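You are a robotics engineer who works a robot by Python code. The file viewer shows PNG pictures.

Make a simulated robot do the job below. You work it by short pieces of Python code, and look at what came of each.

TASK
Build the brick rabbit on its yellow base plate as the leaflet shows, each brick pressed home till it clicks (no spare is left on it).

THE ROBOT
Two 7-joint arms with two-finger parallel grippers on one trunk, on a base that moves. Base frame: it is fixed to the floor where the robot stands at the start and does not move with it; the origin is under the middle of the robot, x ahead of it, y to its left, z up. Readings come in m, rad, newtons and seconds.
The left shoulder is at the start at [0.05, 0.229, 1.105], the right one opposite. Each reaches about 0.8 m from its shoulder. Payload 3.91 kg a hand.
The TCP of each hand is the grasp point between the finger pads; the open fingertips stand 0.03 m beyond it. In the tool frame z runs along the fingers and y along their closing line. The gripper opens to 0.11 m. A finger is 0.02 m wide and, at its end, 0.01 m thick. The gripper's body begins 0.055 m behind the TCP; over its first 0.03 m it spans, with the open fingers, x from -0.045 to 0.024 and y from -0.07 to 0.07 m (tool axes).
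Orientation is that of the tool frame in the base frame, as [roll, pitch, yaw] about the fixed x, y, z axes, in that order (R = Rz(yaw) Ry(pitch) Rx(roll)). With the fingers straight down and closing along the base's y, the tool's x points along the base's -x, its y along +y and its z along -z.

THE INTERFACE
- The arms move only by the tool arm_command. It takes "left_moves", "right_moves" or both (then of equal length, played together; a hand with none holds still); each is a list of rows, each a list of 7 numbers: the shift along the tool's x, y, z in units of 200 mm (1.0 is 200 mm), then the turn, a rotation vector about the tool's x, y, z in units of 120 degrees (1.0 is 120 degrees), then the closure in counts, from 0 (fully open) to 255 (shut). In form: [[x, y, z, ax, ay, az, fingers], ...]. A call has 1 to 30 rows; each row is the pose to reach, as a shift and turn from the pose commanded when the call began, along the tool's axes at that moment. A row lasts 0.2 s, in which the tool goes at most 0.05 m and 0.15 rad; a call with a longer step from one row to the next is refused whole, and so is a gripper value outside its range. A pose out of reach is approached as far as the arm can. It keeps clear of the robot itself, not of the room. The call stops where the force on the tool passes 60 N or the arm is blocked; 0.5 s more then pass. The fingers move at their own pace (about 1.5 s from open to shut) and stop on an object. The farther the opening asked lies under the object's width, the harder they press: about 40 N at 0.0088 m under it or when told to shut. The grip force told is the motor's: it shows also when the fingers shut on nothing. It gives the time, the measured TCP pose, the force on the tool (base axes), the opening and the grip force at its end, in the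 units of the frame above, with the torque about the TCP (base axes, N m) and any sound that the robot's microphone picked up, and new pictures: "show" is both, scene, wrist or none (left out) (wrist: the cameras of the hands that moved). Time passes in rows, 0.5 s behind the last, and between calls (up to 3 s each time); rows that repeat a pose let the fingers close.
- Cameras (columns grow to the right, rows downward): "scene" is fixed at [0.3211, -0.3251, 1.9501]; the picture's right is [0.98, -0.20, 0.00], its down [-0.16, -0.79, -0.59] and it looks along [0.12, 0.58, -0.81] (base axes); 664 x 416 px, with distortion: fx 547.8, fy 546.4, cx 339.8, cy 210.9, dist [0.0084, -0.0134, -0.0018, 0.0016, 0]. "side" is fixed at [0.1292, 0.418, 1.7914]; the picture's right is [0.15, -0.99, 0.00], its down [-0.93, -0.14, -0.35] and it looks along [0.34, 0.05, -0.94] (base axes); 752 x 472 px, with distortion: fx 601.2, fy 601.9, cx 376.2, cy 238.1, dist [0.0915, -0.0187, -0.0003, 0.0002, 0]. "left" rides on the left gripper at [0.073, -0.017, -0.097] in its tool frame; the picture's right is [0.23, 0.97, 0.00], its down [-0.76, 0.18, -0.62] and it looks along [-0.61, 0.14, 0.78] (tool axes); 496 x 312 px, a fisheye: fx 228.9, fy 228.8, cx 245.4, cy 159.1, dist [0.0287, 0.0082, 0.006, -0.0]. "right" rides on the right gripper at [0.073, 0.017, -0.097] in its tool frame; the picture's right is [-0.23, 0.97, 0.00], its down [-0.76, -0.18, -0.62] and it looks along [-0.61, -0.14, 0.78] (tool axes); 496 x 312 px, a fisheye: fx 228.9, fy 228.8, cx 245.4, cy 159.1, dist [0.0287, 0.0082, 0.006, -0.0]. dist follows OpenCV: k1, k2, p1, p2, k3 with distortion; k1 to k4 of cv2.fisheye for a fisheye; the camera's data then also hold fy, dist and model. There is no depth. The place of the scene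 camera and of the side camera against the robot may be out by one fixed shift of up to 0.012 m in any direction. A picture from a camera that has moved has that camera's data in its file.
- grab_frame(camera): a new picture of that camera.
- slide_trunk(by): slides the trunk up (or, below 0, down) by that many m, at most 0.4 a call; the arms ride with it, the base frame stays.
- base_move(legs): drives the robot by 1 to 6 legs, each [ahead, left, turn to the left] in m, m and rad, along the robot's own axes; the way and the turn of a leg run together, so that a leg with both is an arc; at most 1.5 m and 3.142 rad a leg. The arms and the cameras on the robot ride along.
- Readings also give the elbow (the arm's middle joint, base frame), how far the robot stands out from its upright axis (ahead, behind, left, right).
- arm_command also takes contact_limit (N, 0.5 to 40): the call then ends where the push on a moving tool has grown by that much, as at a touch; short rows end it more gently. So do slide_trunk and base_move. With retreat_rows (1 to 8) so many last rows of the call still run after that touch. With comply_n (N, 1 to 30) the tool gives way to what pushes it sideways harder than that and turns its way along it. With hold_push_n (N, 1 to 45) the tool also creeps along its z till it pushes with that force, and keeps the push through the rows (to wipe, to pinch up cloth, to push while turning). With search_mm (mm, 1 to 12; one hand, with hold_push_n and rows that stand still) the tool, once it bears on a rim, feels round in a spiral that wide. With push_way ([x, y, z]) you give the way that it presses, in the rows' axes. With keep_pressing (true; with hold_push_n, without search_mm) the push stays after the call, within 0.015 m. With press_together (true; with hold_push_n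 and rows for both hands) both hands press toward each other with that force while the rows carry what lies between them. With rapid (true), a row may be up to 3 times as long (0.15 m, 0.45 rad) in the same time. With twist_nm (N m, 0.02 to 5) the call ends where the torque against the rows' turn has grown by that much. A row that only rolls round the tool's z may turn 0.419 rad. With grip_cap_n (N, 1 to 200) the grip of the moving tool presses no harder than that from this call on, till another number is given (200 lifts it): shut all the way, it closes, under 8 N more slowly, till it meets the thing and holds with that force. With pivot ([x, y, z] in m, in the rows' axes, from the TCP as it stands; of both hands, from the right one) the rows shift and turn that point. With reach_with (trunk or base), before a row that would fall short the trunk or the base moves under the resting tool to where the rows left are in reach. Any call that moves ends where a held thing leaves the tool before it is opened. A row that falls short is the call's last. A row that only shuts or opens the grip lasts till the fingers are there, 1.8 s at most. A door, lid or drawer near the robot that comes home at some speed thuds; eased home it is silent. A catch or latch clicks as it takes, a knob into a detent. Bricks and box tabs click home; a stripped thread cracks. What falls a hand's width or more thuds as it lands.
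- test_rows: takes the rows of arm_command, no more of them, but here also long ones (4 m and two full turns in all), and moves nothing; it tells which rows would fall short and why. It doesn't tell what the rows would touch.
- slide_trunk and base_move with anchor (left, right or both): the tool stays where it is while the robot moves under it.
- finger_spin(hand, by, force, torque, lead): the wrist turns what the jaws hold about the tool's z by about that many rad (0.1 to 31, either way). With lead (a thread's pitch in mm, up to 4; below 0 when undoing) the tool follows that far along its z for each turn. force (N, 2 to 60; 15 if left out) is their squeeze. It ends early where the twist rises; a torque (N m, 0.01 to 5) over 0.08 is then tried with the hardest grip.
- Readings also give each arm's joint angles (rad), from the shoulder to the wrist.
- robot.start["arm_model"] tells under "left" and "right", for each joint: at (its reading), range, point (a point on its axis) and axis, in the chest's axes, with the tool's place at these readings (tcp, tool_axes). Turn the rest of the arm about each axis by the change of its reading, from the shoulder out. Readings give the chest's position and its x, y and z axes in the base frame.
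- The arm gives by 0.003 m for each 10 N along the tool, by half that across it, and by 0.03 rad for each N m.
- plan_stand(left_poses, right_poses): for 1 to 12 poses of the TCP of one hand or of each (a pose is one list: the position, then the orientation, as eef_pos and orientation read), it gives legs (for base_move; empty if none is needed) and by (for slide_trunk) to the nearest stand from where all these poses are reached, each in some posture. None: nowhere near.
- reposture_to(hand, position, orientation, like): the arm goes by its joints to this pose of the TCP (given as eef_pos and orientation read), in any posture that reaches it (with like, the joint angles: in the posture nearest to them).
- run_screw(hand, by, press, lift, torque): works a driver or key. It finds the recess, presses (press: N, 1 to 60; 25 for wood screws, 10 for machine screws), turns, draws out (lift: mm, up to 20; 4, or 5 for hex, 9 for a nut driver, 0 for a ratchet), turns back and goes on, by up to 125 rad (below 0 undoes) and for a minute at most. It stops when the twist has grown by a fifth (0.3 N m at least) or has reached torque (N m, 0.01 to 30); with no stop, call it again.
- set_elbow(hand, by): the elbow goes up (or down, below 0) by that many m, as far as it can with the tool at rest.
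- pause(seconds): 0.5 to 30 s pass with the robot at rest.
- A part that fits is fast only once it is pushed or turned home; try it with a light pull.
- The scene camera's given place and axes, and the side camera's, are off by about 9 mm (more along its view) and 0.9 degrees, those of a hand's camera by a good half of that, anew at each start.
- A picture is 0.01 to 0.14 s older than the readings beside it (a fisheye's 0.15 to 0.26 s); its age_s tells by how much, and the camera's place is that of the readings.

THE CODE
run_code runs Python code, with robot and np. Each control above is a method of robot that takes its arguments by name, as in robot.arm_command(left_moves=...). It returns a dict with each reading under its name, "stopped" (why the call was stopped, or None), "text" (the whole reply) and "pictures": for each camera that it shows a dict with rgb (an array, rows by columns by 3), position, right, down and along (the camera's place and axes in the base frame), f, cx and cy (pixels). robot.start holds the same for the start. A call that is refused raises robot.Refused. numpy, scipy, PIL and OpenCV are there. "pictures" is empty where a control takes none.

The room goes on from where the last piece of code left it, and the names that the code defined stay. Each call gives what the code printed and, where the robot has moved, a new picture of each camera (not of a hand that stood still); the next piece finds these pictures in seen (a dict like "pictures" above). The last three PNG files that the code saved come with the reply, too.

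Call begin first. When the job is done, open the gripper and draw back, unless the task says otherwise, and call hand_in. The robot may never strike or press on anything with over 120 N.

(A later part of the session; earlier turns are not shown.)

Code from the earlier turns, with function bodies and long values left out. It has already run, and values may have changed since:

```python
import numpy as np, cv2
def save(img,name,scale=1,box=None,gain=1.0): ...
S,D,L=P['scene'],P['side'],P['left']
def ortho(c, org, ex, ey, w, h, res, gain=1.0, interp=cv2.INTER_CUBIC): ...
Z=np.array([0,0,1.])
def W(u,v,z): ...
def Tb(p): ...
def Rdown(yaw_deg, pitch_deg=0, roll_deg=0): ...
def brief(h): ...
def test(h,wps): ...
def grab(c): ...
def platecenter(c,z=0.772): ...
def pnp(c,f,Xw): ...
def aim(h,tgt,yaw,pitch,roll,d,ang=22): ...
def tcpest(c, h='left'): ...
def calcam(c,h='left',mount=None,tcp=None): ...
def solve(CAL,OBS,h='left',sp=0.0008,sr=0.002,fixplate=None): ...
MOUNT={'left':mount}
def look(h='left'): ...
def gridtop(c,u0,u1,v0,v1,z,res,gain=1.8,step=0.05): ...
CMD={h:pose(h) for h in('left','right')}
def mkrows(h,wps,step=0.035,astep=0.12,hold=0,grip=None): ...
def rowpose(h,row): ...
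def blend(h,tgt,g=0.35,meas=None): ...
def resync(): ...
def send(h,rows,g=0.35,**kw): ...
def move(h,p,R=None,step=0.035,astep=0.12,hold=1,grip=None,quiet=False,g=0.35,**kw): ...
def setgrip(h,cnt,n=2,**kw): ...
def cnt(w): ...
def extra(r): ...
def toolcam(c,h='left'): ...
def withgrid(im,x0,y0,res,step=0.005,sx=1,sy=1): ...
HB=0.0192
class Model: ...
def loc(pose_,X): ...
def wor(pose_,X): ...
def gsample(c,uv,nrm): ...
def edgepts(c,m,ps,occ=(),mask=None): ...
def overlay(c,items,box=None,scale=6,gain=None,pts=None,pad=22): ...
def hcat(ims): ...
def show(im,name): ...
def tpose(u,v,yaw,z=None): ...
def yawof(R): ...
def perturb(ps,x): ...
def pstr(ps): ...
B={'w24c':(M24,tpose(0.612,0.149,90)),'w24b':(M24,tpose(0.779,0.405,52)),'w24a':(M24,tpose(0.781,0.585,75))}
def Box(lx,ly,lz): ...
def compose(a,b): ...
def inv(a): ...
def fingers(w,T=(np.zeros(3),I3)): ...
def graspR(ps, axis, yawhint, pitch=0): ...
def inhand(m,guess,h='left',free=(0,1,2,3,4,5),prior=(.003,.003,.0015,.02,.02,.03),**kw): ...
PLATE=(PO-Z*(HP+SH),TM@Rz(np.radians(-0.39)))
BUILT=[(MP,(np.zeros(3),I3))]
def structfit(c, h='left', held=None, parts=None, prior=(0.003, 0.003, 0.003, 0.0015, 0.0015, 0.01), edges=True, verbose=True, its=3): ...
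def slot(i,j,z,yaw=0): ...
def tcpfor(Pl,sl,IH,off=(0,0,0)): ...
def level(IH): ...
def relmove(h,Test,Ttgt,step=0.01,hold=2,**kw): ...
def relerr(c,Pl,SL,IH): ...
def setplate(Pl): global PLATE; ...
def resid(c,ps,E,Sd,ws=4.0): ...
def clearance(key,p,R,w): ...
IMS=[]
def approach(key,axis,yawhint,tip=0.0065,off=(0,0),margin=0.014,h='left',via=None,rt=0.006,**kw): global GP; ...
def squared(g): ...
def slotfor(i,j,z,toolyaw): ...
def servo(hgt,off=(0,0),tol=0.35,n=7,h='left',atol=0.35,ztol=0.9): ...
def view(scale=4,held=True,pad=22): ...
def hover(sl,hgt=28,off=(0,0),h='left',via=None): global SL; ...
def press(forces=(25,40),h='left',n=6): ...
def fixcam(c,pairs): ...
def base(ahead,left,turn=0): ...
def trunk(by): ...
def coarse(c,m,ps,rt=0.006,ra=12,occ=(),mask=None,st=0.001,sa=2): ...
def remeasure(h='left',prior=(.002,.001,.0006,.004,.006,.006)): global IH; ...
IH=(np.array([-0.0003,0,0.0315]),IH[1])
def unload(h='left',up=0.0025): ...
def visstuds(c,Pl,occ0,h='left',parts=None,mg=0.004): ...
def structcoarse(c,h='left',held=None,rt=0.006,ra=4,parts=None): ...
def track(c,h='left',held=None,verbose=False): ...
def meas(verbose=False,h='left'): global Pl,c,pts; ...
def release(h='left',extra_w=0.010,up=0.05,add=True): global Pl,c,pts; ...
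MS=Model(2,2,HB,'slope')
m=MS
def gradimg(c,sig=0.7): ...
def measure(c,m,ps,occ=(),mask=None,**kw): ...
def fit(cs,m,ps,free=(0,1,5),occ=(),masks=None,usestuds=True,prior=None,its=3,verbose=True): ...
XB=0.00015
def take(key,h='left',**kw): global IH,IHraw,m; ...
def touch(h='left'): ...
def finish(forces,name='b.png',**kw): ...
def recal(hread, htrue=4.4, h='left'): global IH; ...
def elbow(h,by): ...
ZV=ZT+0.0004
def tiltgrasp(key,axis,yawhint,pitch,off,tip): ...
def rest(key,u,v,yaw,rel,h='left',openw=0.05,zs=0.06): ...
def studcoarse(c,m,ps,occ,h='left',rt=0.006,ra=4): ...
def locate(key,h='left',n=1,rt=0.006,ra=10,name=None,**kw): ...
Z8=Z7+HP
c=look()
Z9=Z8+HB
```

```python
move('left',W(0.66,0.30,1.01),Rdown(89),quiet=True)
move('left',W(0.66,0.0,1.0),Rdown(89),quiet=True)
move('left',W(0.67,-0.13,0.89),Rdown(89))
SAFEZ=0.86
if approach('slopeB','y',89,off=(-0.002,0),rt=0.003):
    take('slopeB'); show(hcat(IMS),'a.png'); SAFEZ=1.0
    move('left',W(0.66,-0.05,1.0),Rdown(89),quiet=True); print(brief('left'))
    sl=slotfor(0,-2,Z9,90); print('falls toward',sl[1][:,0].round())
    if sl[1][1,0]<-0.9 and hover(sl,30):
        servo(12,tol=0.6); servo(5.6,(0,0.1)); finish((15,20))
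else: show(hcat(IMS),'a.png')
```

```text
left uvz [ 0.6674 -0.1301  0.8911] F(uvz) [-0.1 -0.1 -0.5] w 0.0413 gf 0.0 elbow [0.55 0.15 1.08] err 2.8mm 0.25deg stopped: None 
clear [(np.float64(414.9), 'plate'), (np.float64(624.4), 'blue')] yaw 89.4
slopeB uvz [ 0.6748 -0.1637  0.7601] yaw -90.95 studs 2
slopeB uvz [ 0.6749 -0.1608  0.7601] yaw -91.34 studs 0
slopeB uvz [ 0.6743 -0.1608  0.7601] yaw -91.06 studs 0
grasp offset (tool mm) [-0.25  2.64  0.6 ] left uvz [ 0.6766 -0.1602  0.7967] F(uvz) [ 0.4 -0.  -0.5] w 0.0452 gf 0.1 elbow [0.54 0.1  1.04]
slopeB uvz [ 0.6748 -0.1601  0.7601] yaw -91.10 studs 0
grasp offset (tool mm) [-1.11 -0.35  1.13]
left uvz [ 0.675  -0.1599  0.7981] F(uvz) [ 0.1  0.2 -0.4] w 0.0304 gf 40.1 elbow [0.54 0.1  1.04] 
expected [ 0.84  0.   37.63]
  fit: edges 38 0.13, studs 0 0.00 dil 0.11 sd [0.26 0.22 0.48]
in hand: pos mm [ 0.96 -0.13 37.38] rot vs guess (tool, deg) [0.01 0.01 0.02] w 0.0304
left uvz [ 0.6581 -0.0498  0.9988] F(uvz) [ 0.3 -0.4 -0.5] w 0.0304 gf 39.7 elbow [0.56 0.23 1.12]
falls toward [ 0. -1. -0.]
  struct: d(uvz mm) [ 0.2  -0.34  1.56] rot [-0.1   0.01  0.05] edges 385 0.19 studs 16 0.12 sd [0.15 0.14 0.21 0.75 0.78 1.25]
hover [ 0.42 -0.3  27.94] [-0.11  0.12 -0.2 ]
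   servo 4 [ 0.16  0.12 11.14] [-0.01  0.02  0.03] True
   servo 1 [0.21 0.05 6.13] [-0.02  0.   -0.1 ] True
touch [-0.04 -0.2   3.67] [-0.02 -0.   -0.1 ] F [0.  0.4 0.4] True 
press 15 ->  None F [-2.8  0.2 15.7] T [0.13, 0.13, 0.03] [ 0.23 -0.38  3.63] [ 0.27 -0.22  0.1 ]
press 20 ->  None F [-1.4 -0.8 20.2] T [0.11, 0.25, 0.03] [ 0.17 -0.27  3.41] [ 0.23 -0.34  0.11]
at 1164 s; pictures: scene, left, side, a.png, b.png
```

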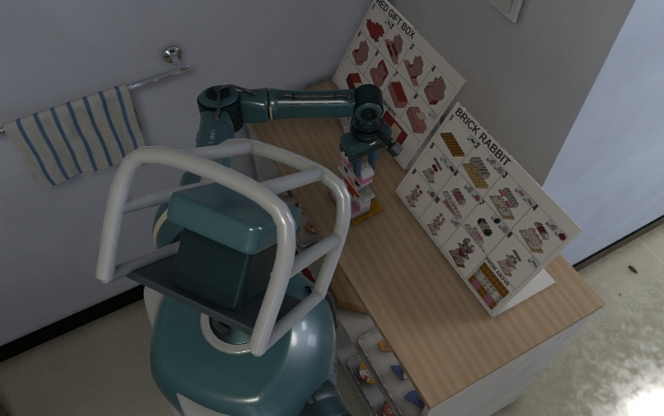

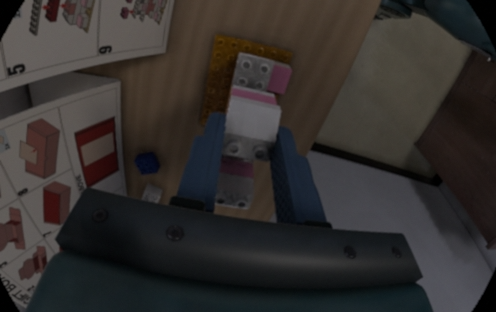

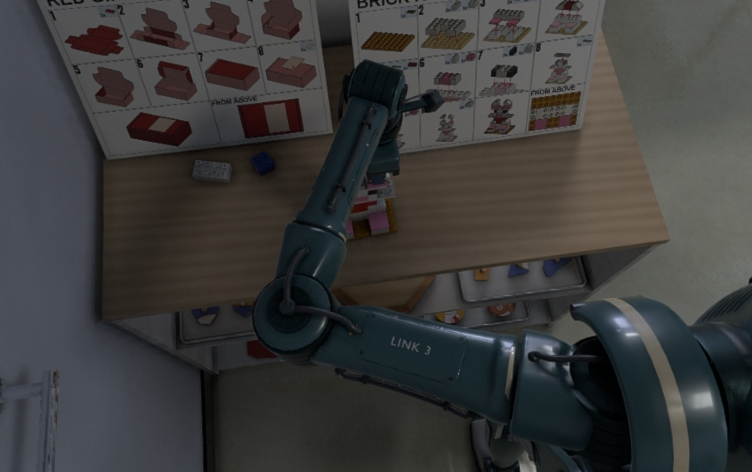

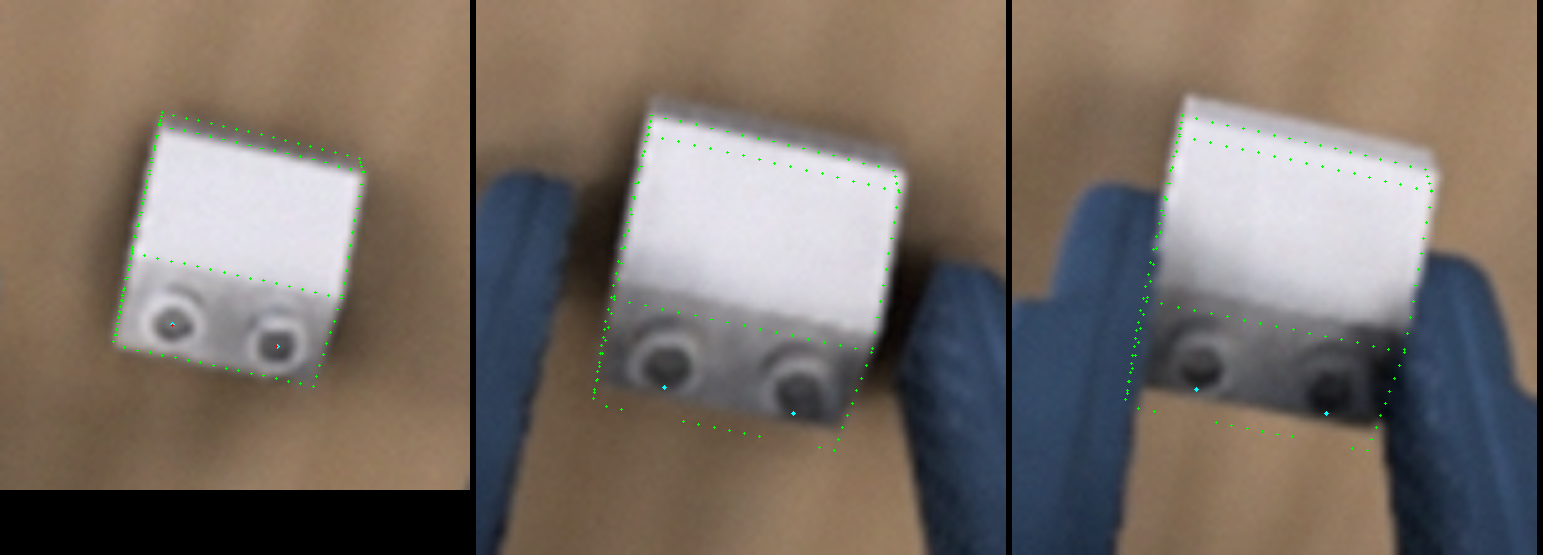

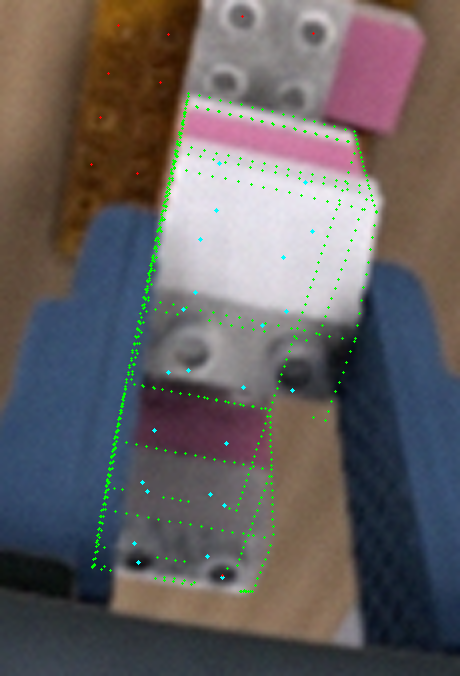

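```python
unload(up=0.005)
g=(np.array([0.0043,0,0.0368]),IH[1])
raw,_,im=inhand(m,g,prior=(.002,.002,.0005,.004,.005,.006)); show(im,'a.png')
IH=level(raw); IH[0][1]*=0.4; IH[0][0]+=XB
e,a=meas(True); print(e.round(2),a.round(2))
```

```text
fit: edges 59 0.10, studs 2 0.37 dil 0.02 sd [0.23 0.12 0.37]
in hand: pos mm [ 4.02 -0.24 37.24] rot vs guess (tool, deg) [-0.03 -0.    0.22] w 0.0304
  struct: d(uvz mm) [0.19 0.29 0.8 ] rot [ 0.01  0.09 -0.22] edges 399 0.20 studs 18 0.22 sd [0.13 0.13 0.2  0.73 0.75 1.2 ]
[-0.21 -3.47  6.82] [-0.08 -0.03 -0.41]
at 1167 s; pictures: scene, left, side, a.png
```

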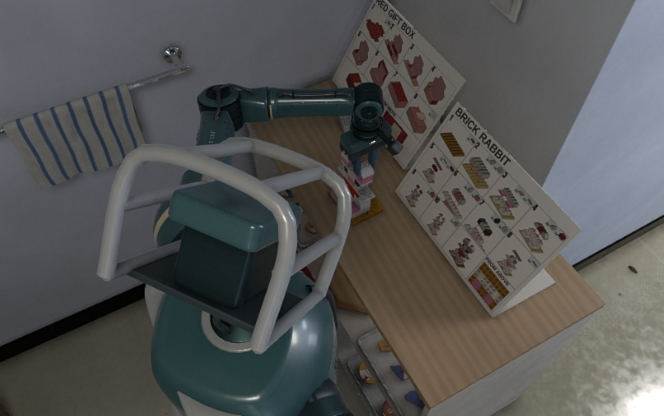

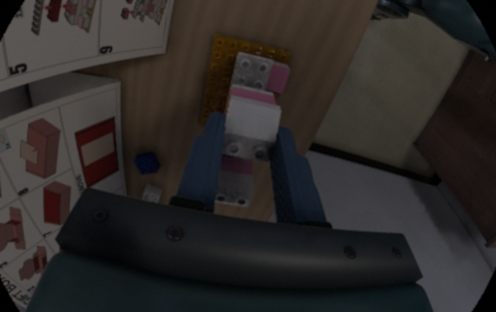

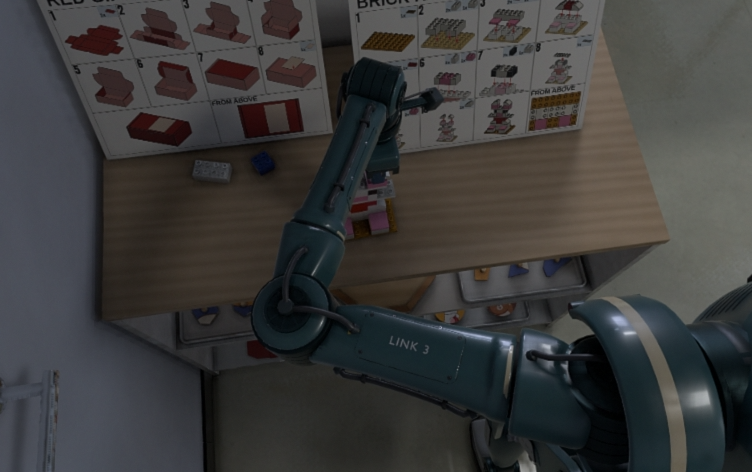

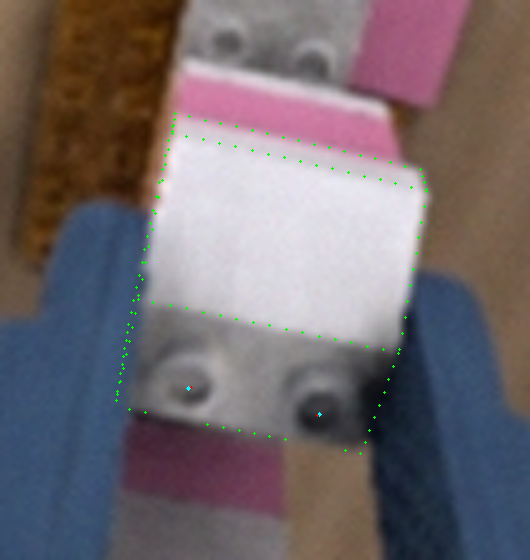

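```python
recal(3.75,4.3)
servo(5.8,(0,0)); finish((15,20))
```

```text
IH [ 4.49 -0.19 36.69]
   servo 1 [-0.23 -0.19  6.4 ] [-0.07 -0.02 -0.3 ] True
touch [-0.05 -0.05  3.44] [-0.08  0.04 -0.29] F [-0.1  0.9 -0.4] True 
press 15 -> heard: click None F [-2.3 -0.3 14.6] T [0.0, 0.15, -0.01] [-0.13 -0.2   0.2 ] [-0.03 -0.3  -0.3 ]
eased [-0.5 -0.2  1.9] 
  struct: d(uvz mm) [-0.43 -0.42  0.58] rot [-0.07  0.2  -0.03] edges 466 0.19 studs 23 0.18 sd [0.12 0.13 0.2  0.61 0.59 1.09]
plate uvz [0.6669 0.3296 0.7596] yaw 2.87
at 1178 s; pictures: scene, left, side, b.png
```

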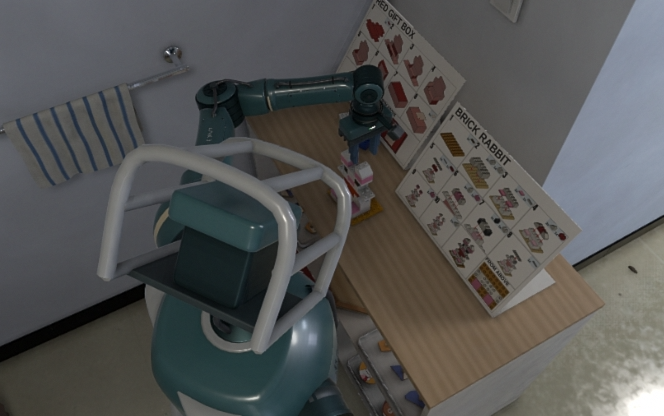

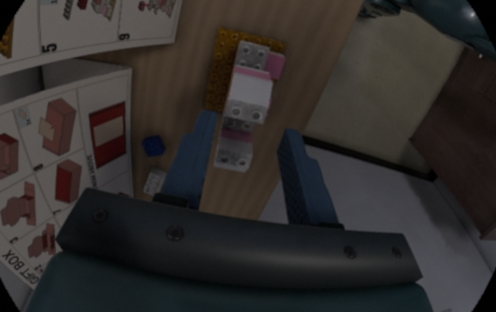

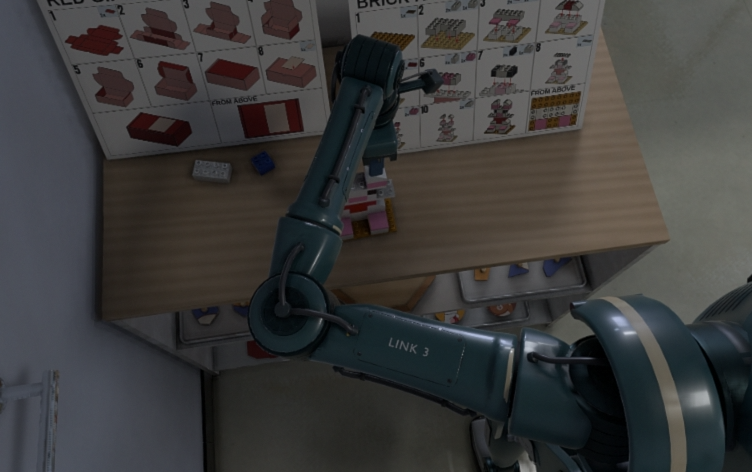

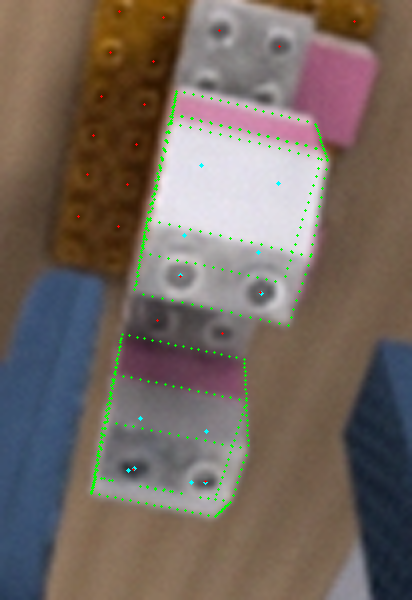

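```python
move('left',CMD['left'][0]+Z*0.03,grip=0,hold=5,quiet=True)
base(-0.22,0.08); print(brief('left'))
R=Rdown(3,42); cam=W(0.465,0.325,0.895); p=cam-R@MOUNT['left'][0]
print(Tb(p),Tb(p+R[:,2]*0.03),test('left',[(W(0.48,0.34,0.98),Rdown(3,20)),(p,R)]))
move('left',W(0.48,0.34,0.98),Rdown(3,20),quiet=True)
move('left',p,R,hold=3)
c=look()
im=ortho(c,wor(PLATE,np.array([-0.016,0.085,0.195])),-PLATE[1][:,1],-Z,0.17,0.235,0.00025,2.0)
im2=im.copy()
for mm,pp in BUILT[1:]:
    v=wor(pp,mm.v); f=v[np.abs(v[:,0]+0.0159)<0.001]
    if len(f)>=4:
        q=np.c_[(0.085-f[:,1])/0.00025,(0.195-f[:,2])/0.00025].astype(np.int32); cv2.polylines(im2,[cv2.convexHull(q)],True,(0,255,0),1)
show(hcat([im,im2]),'a.png'); print(len(BUILT)-1,list(B))
```

```text
base None  [ 0.0004 -0.0091] -0.8
left uvz [0.4525 0.3835 1.0298] F(uvz) [-1.2  0.6 -0.1] w 0.1096 gf 0.0 elbow [0.18 0.5  1.16]
[0.5828 0.3503 0.8725] [0.6028 0.3513 0.8502] every row is in reach
left uvz [0.5838 0.3515 0.8718] F(uvz) [ 0.5 -0.  -0.7] w 0.1096 gf 0.0 elbow [0.2  0.48 1.1 ] err 1.7mm 0.07deg stopped: None 
22 ['w24a', 'blue']
at 1187 s; pictures: scene, right, left, side, a.png
```

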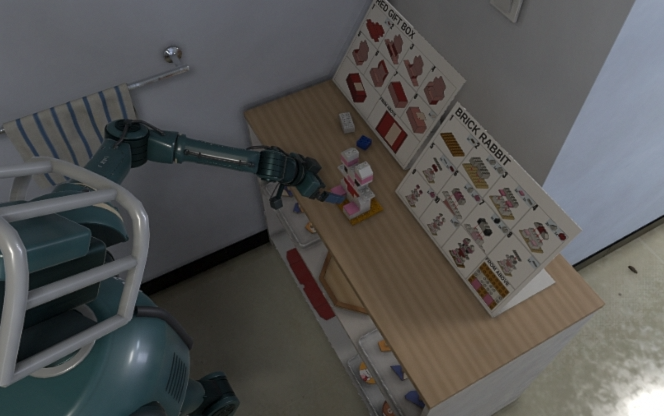

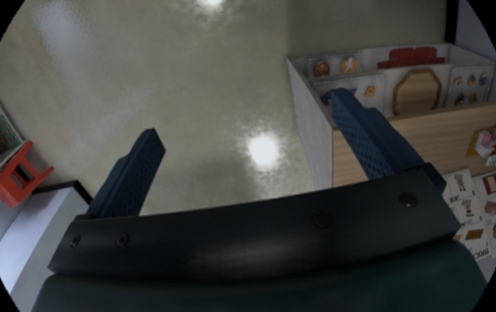

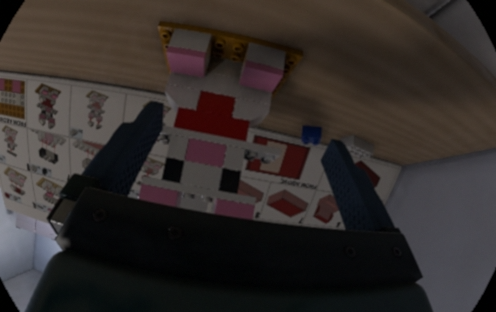

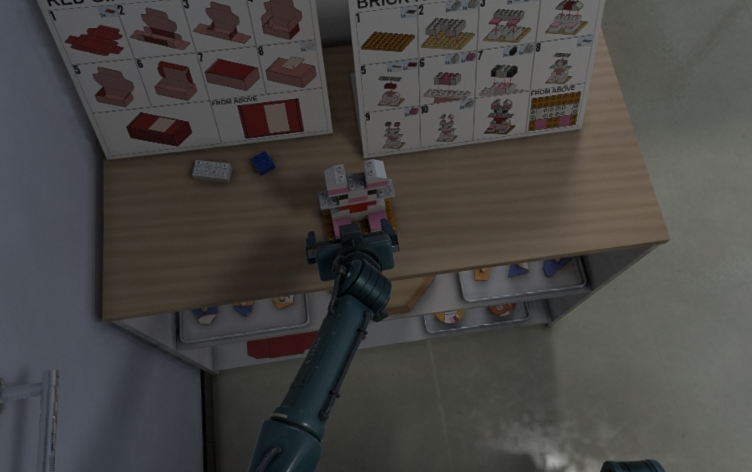

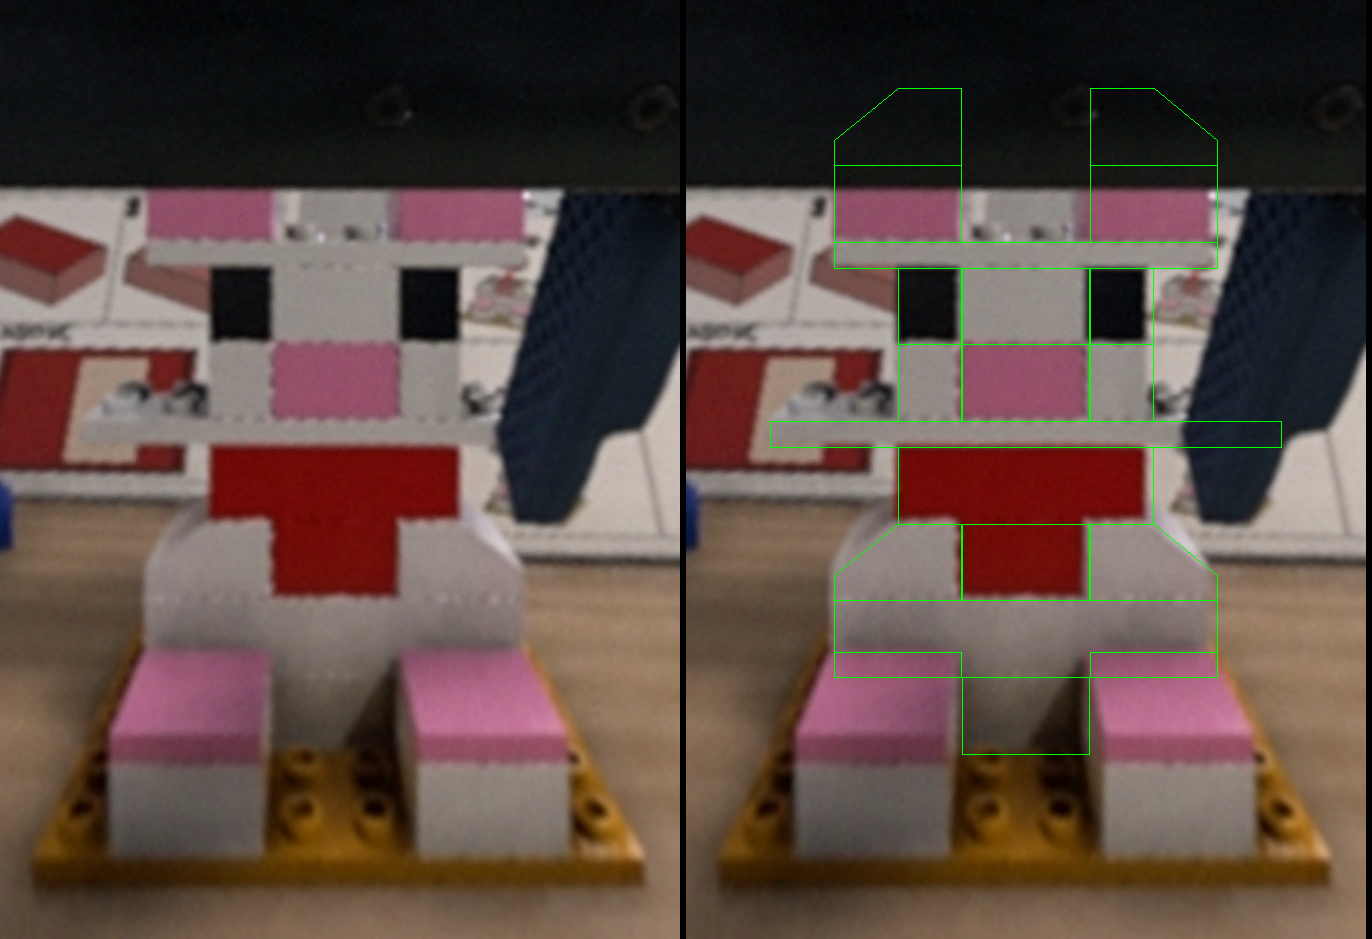

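```python
R=Rdown(3,42); p=W(0.45,0.33,0.955)-R@MOUNT['left'][0]
move('left',p,R,hold=3)
c=look()
show(ortho(c,wor(PLATE,np.array([-0.016,0.085,0.195])),-PLATE[1][:,1],-Z,0.17,0.235,0.00025,2.0),'a.png')
move('left',W(0.36,0.36,1.03),Rdown(0),hold=2)
d=grab('side'); s=grab('scene')
A=D['rgb'].astype(float); Bb=d['rgb'].astype(float); Bb*=A[:170].mean()/Bb[:170].mean()
save(np.vstack([d['rgb'][:340].astype(float)*1.6,np.abs(A-Bb)[:340]*4]),'b.png',1.5)
print(brief('left'),brief('right'))
```

```text
left uvz [0.5651 0.3569 0.9335] F(uvz) [-0.2  0.1 -0.1] w 0.1096 gf 0.0 elbow [0.18 0.49 1.12] err 3.2mm 0.07deg stopped: None 
left uvz [0.3598 0.3596 1.0312] F(uvz) [ 0.3 -0.3  0.1] w 0.1096 gf 0.1 elbow [0.11 0.53 1.19] err 1.3mm 0.36deg stopped: None 
left uvz [0.3598 0.3596 1.0312] F(uvz) [ 0.3 -0.3  0.1] w 0.1096 gf 0.1 elbow [0.11 0.53 1.19] right uvz [ 0.309  -0.3685  1.0997] F(uvz) [-0.2  0.2  0. ] w 0.1100 gf 0.0 elbow [ 0.08 -0.54  1.21]
at 1190 s; pictures: scene, left, side, a.png, b.png
```

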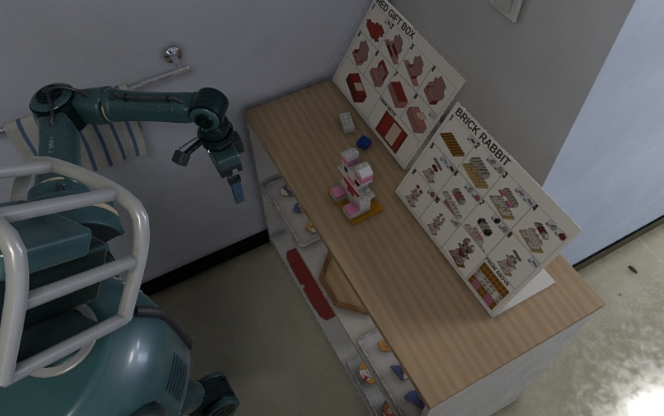

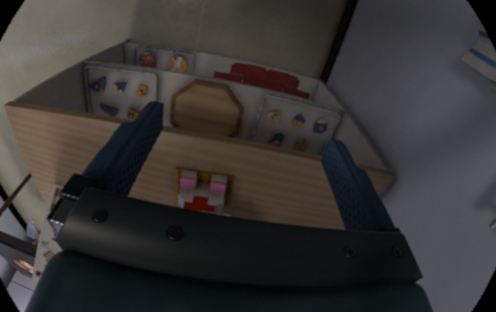

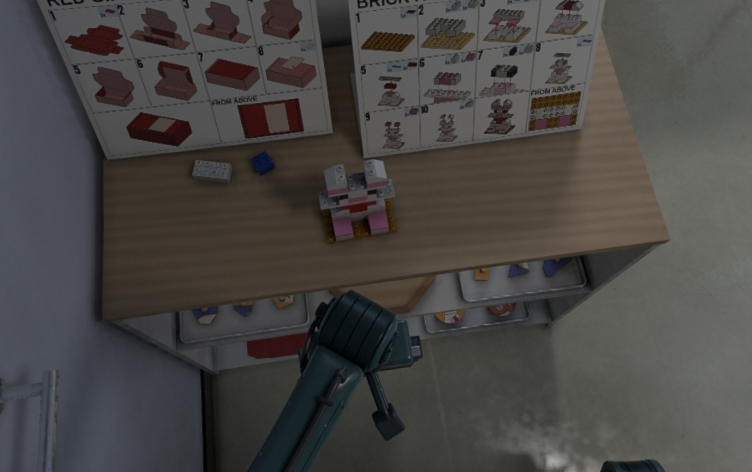

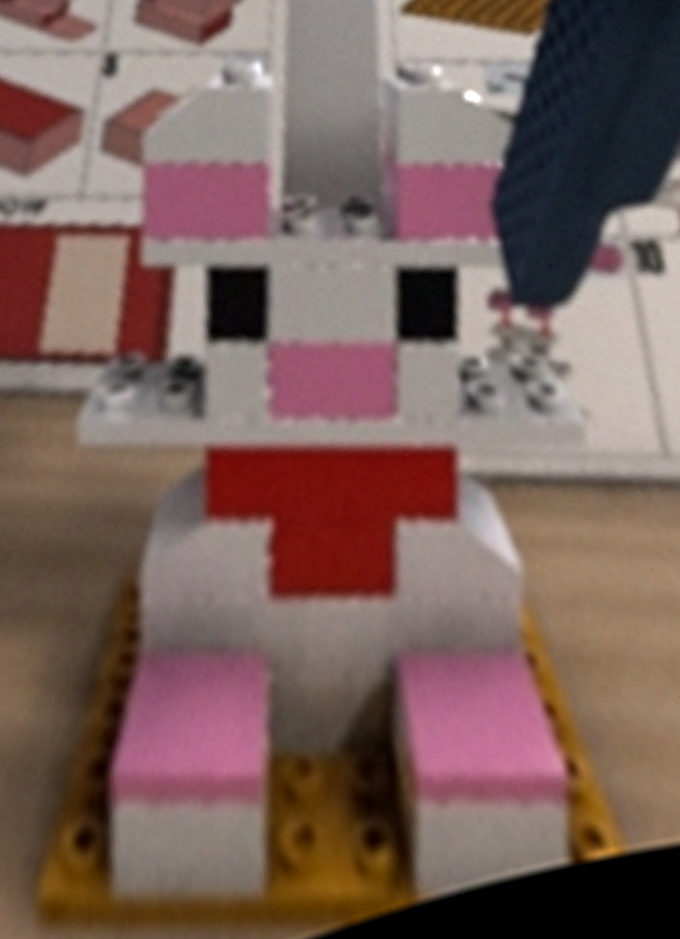

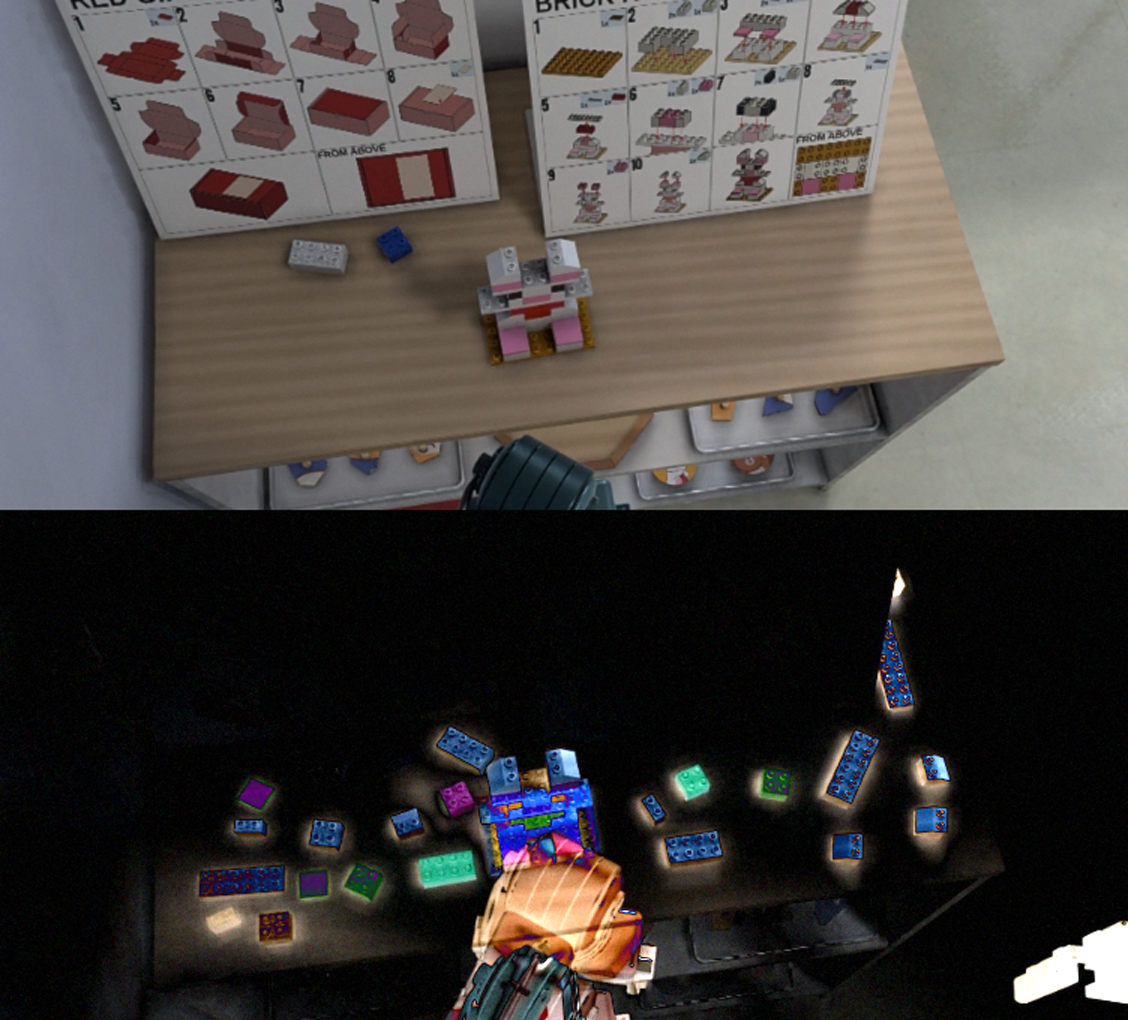

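Request:
hand_in()

```text
Handed in.
```

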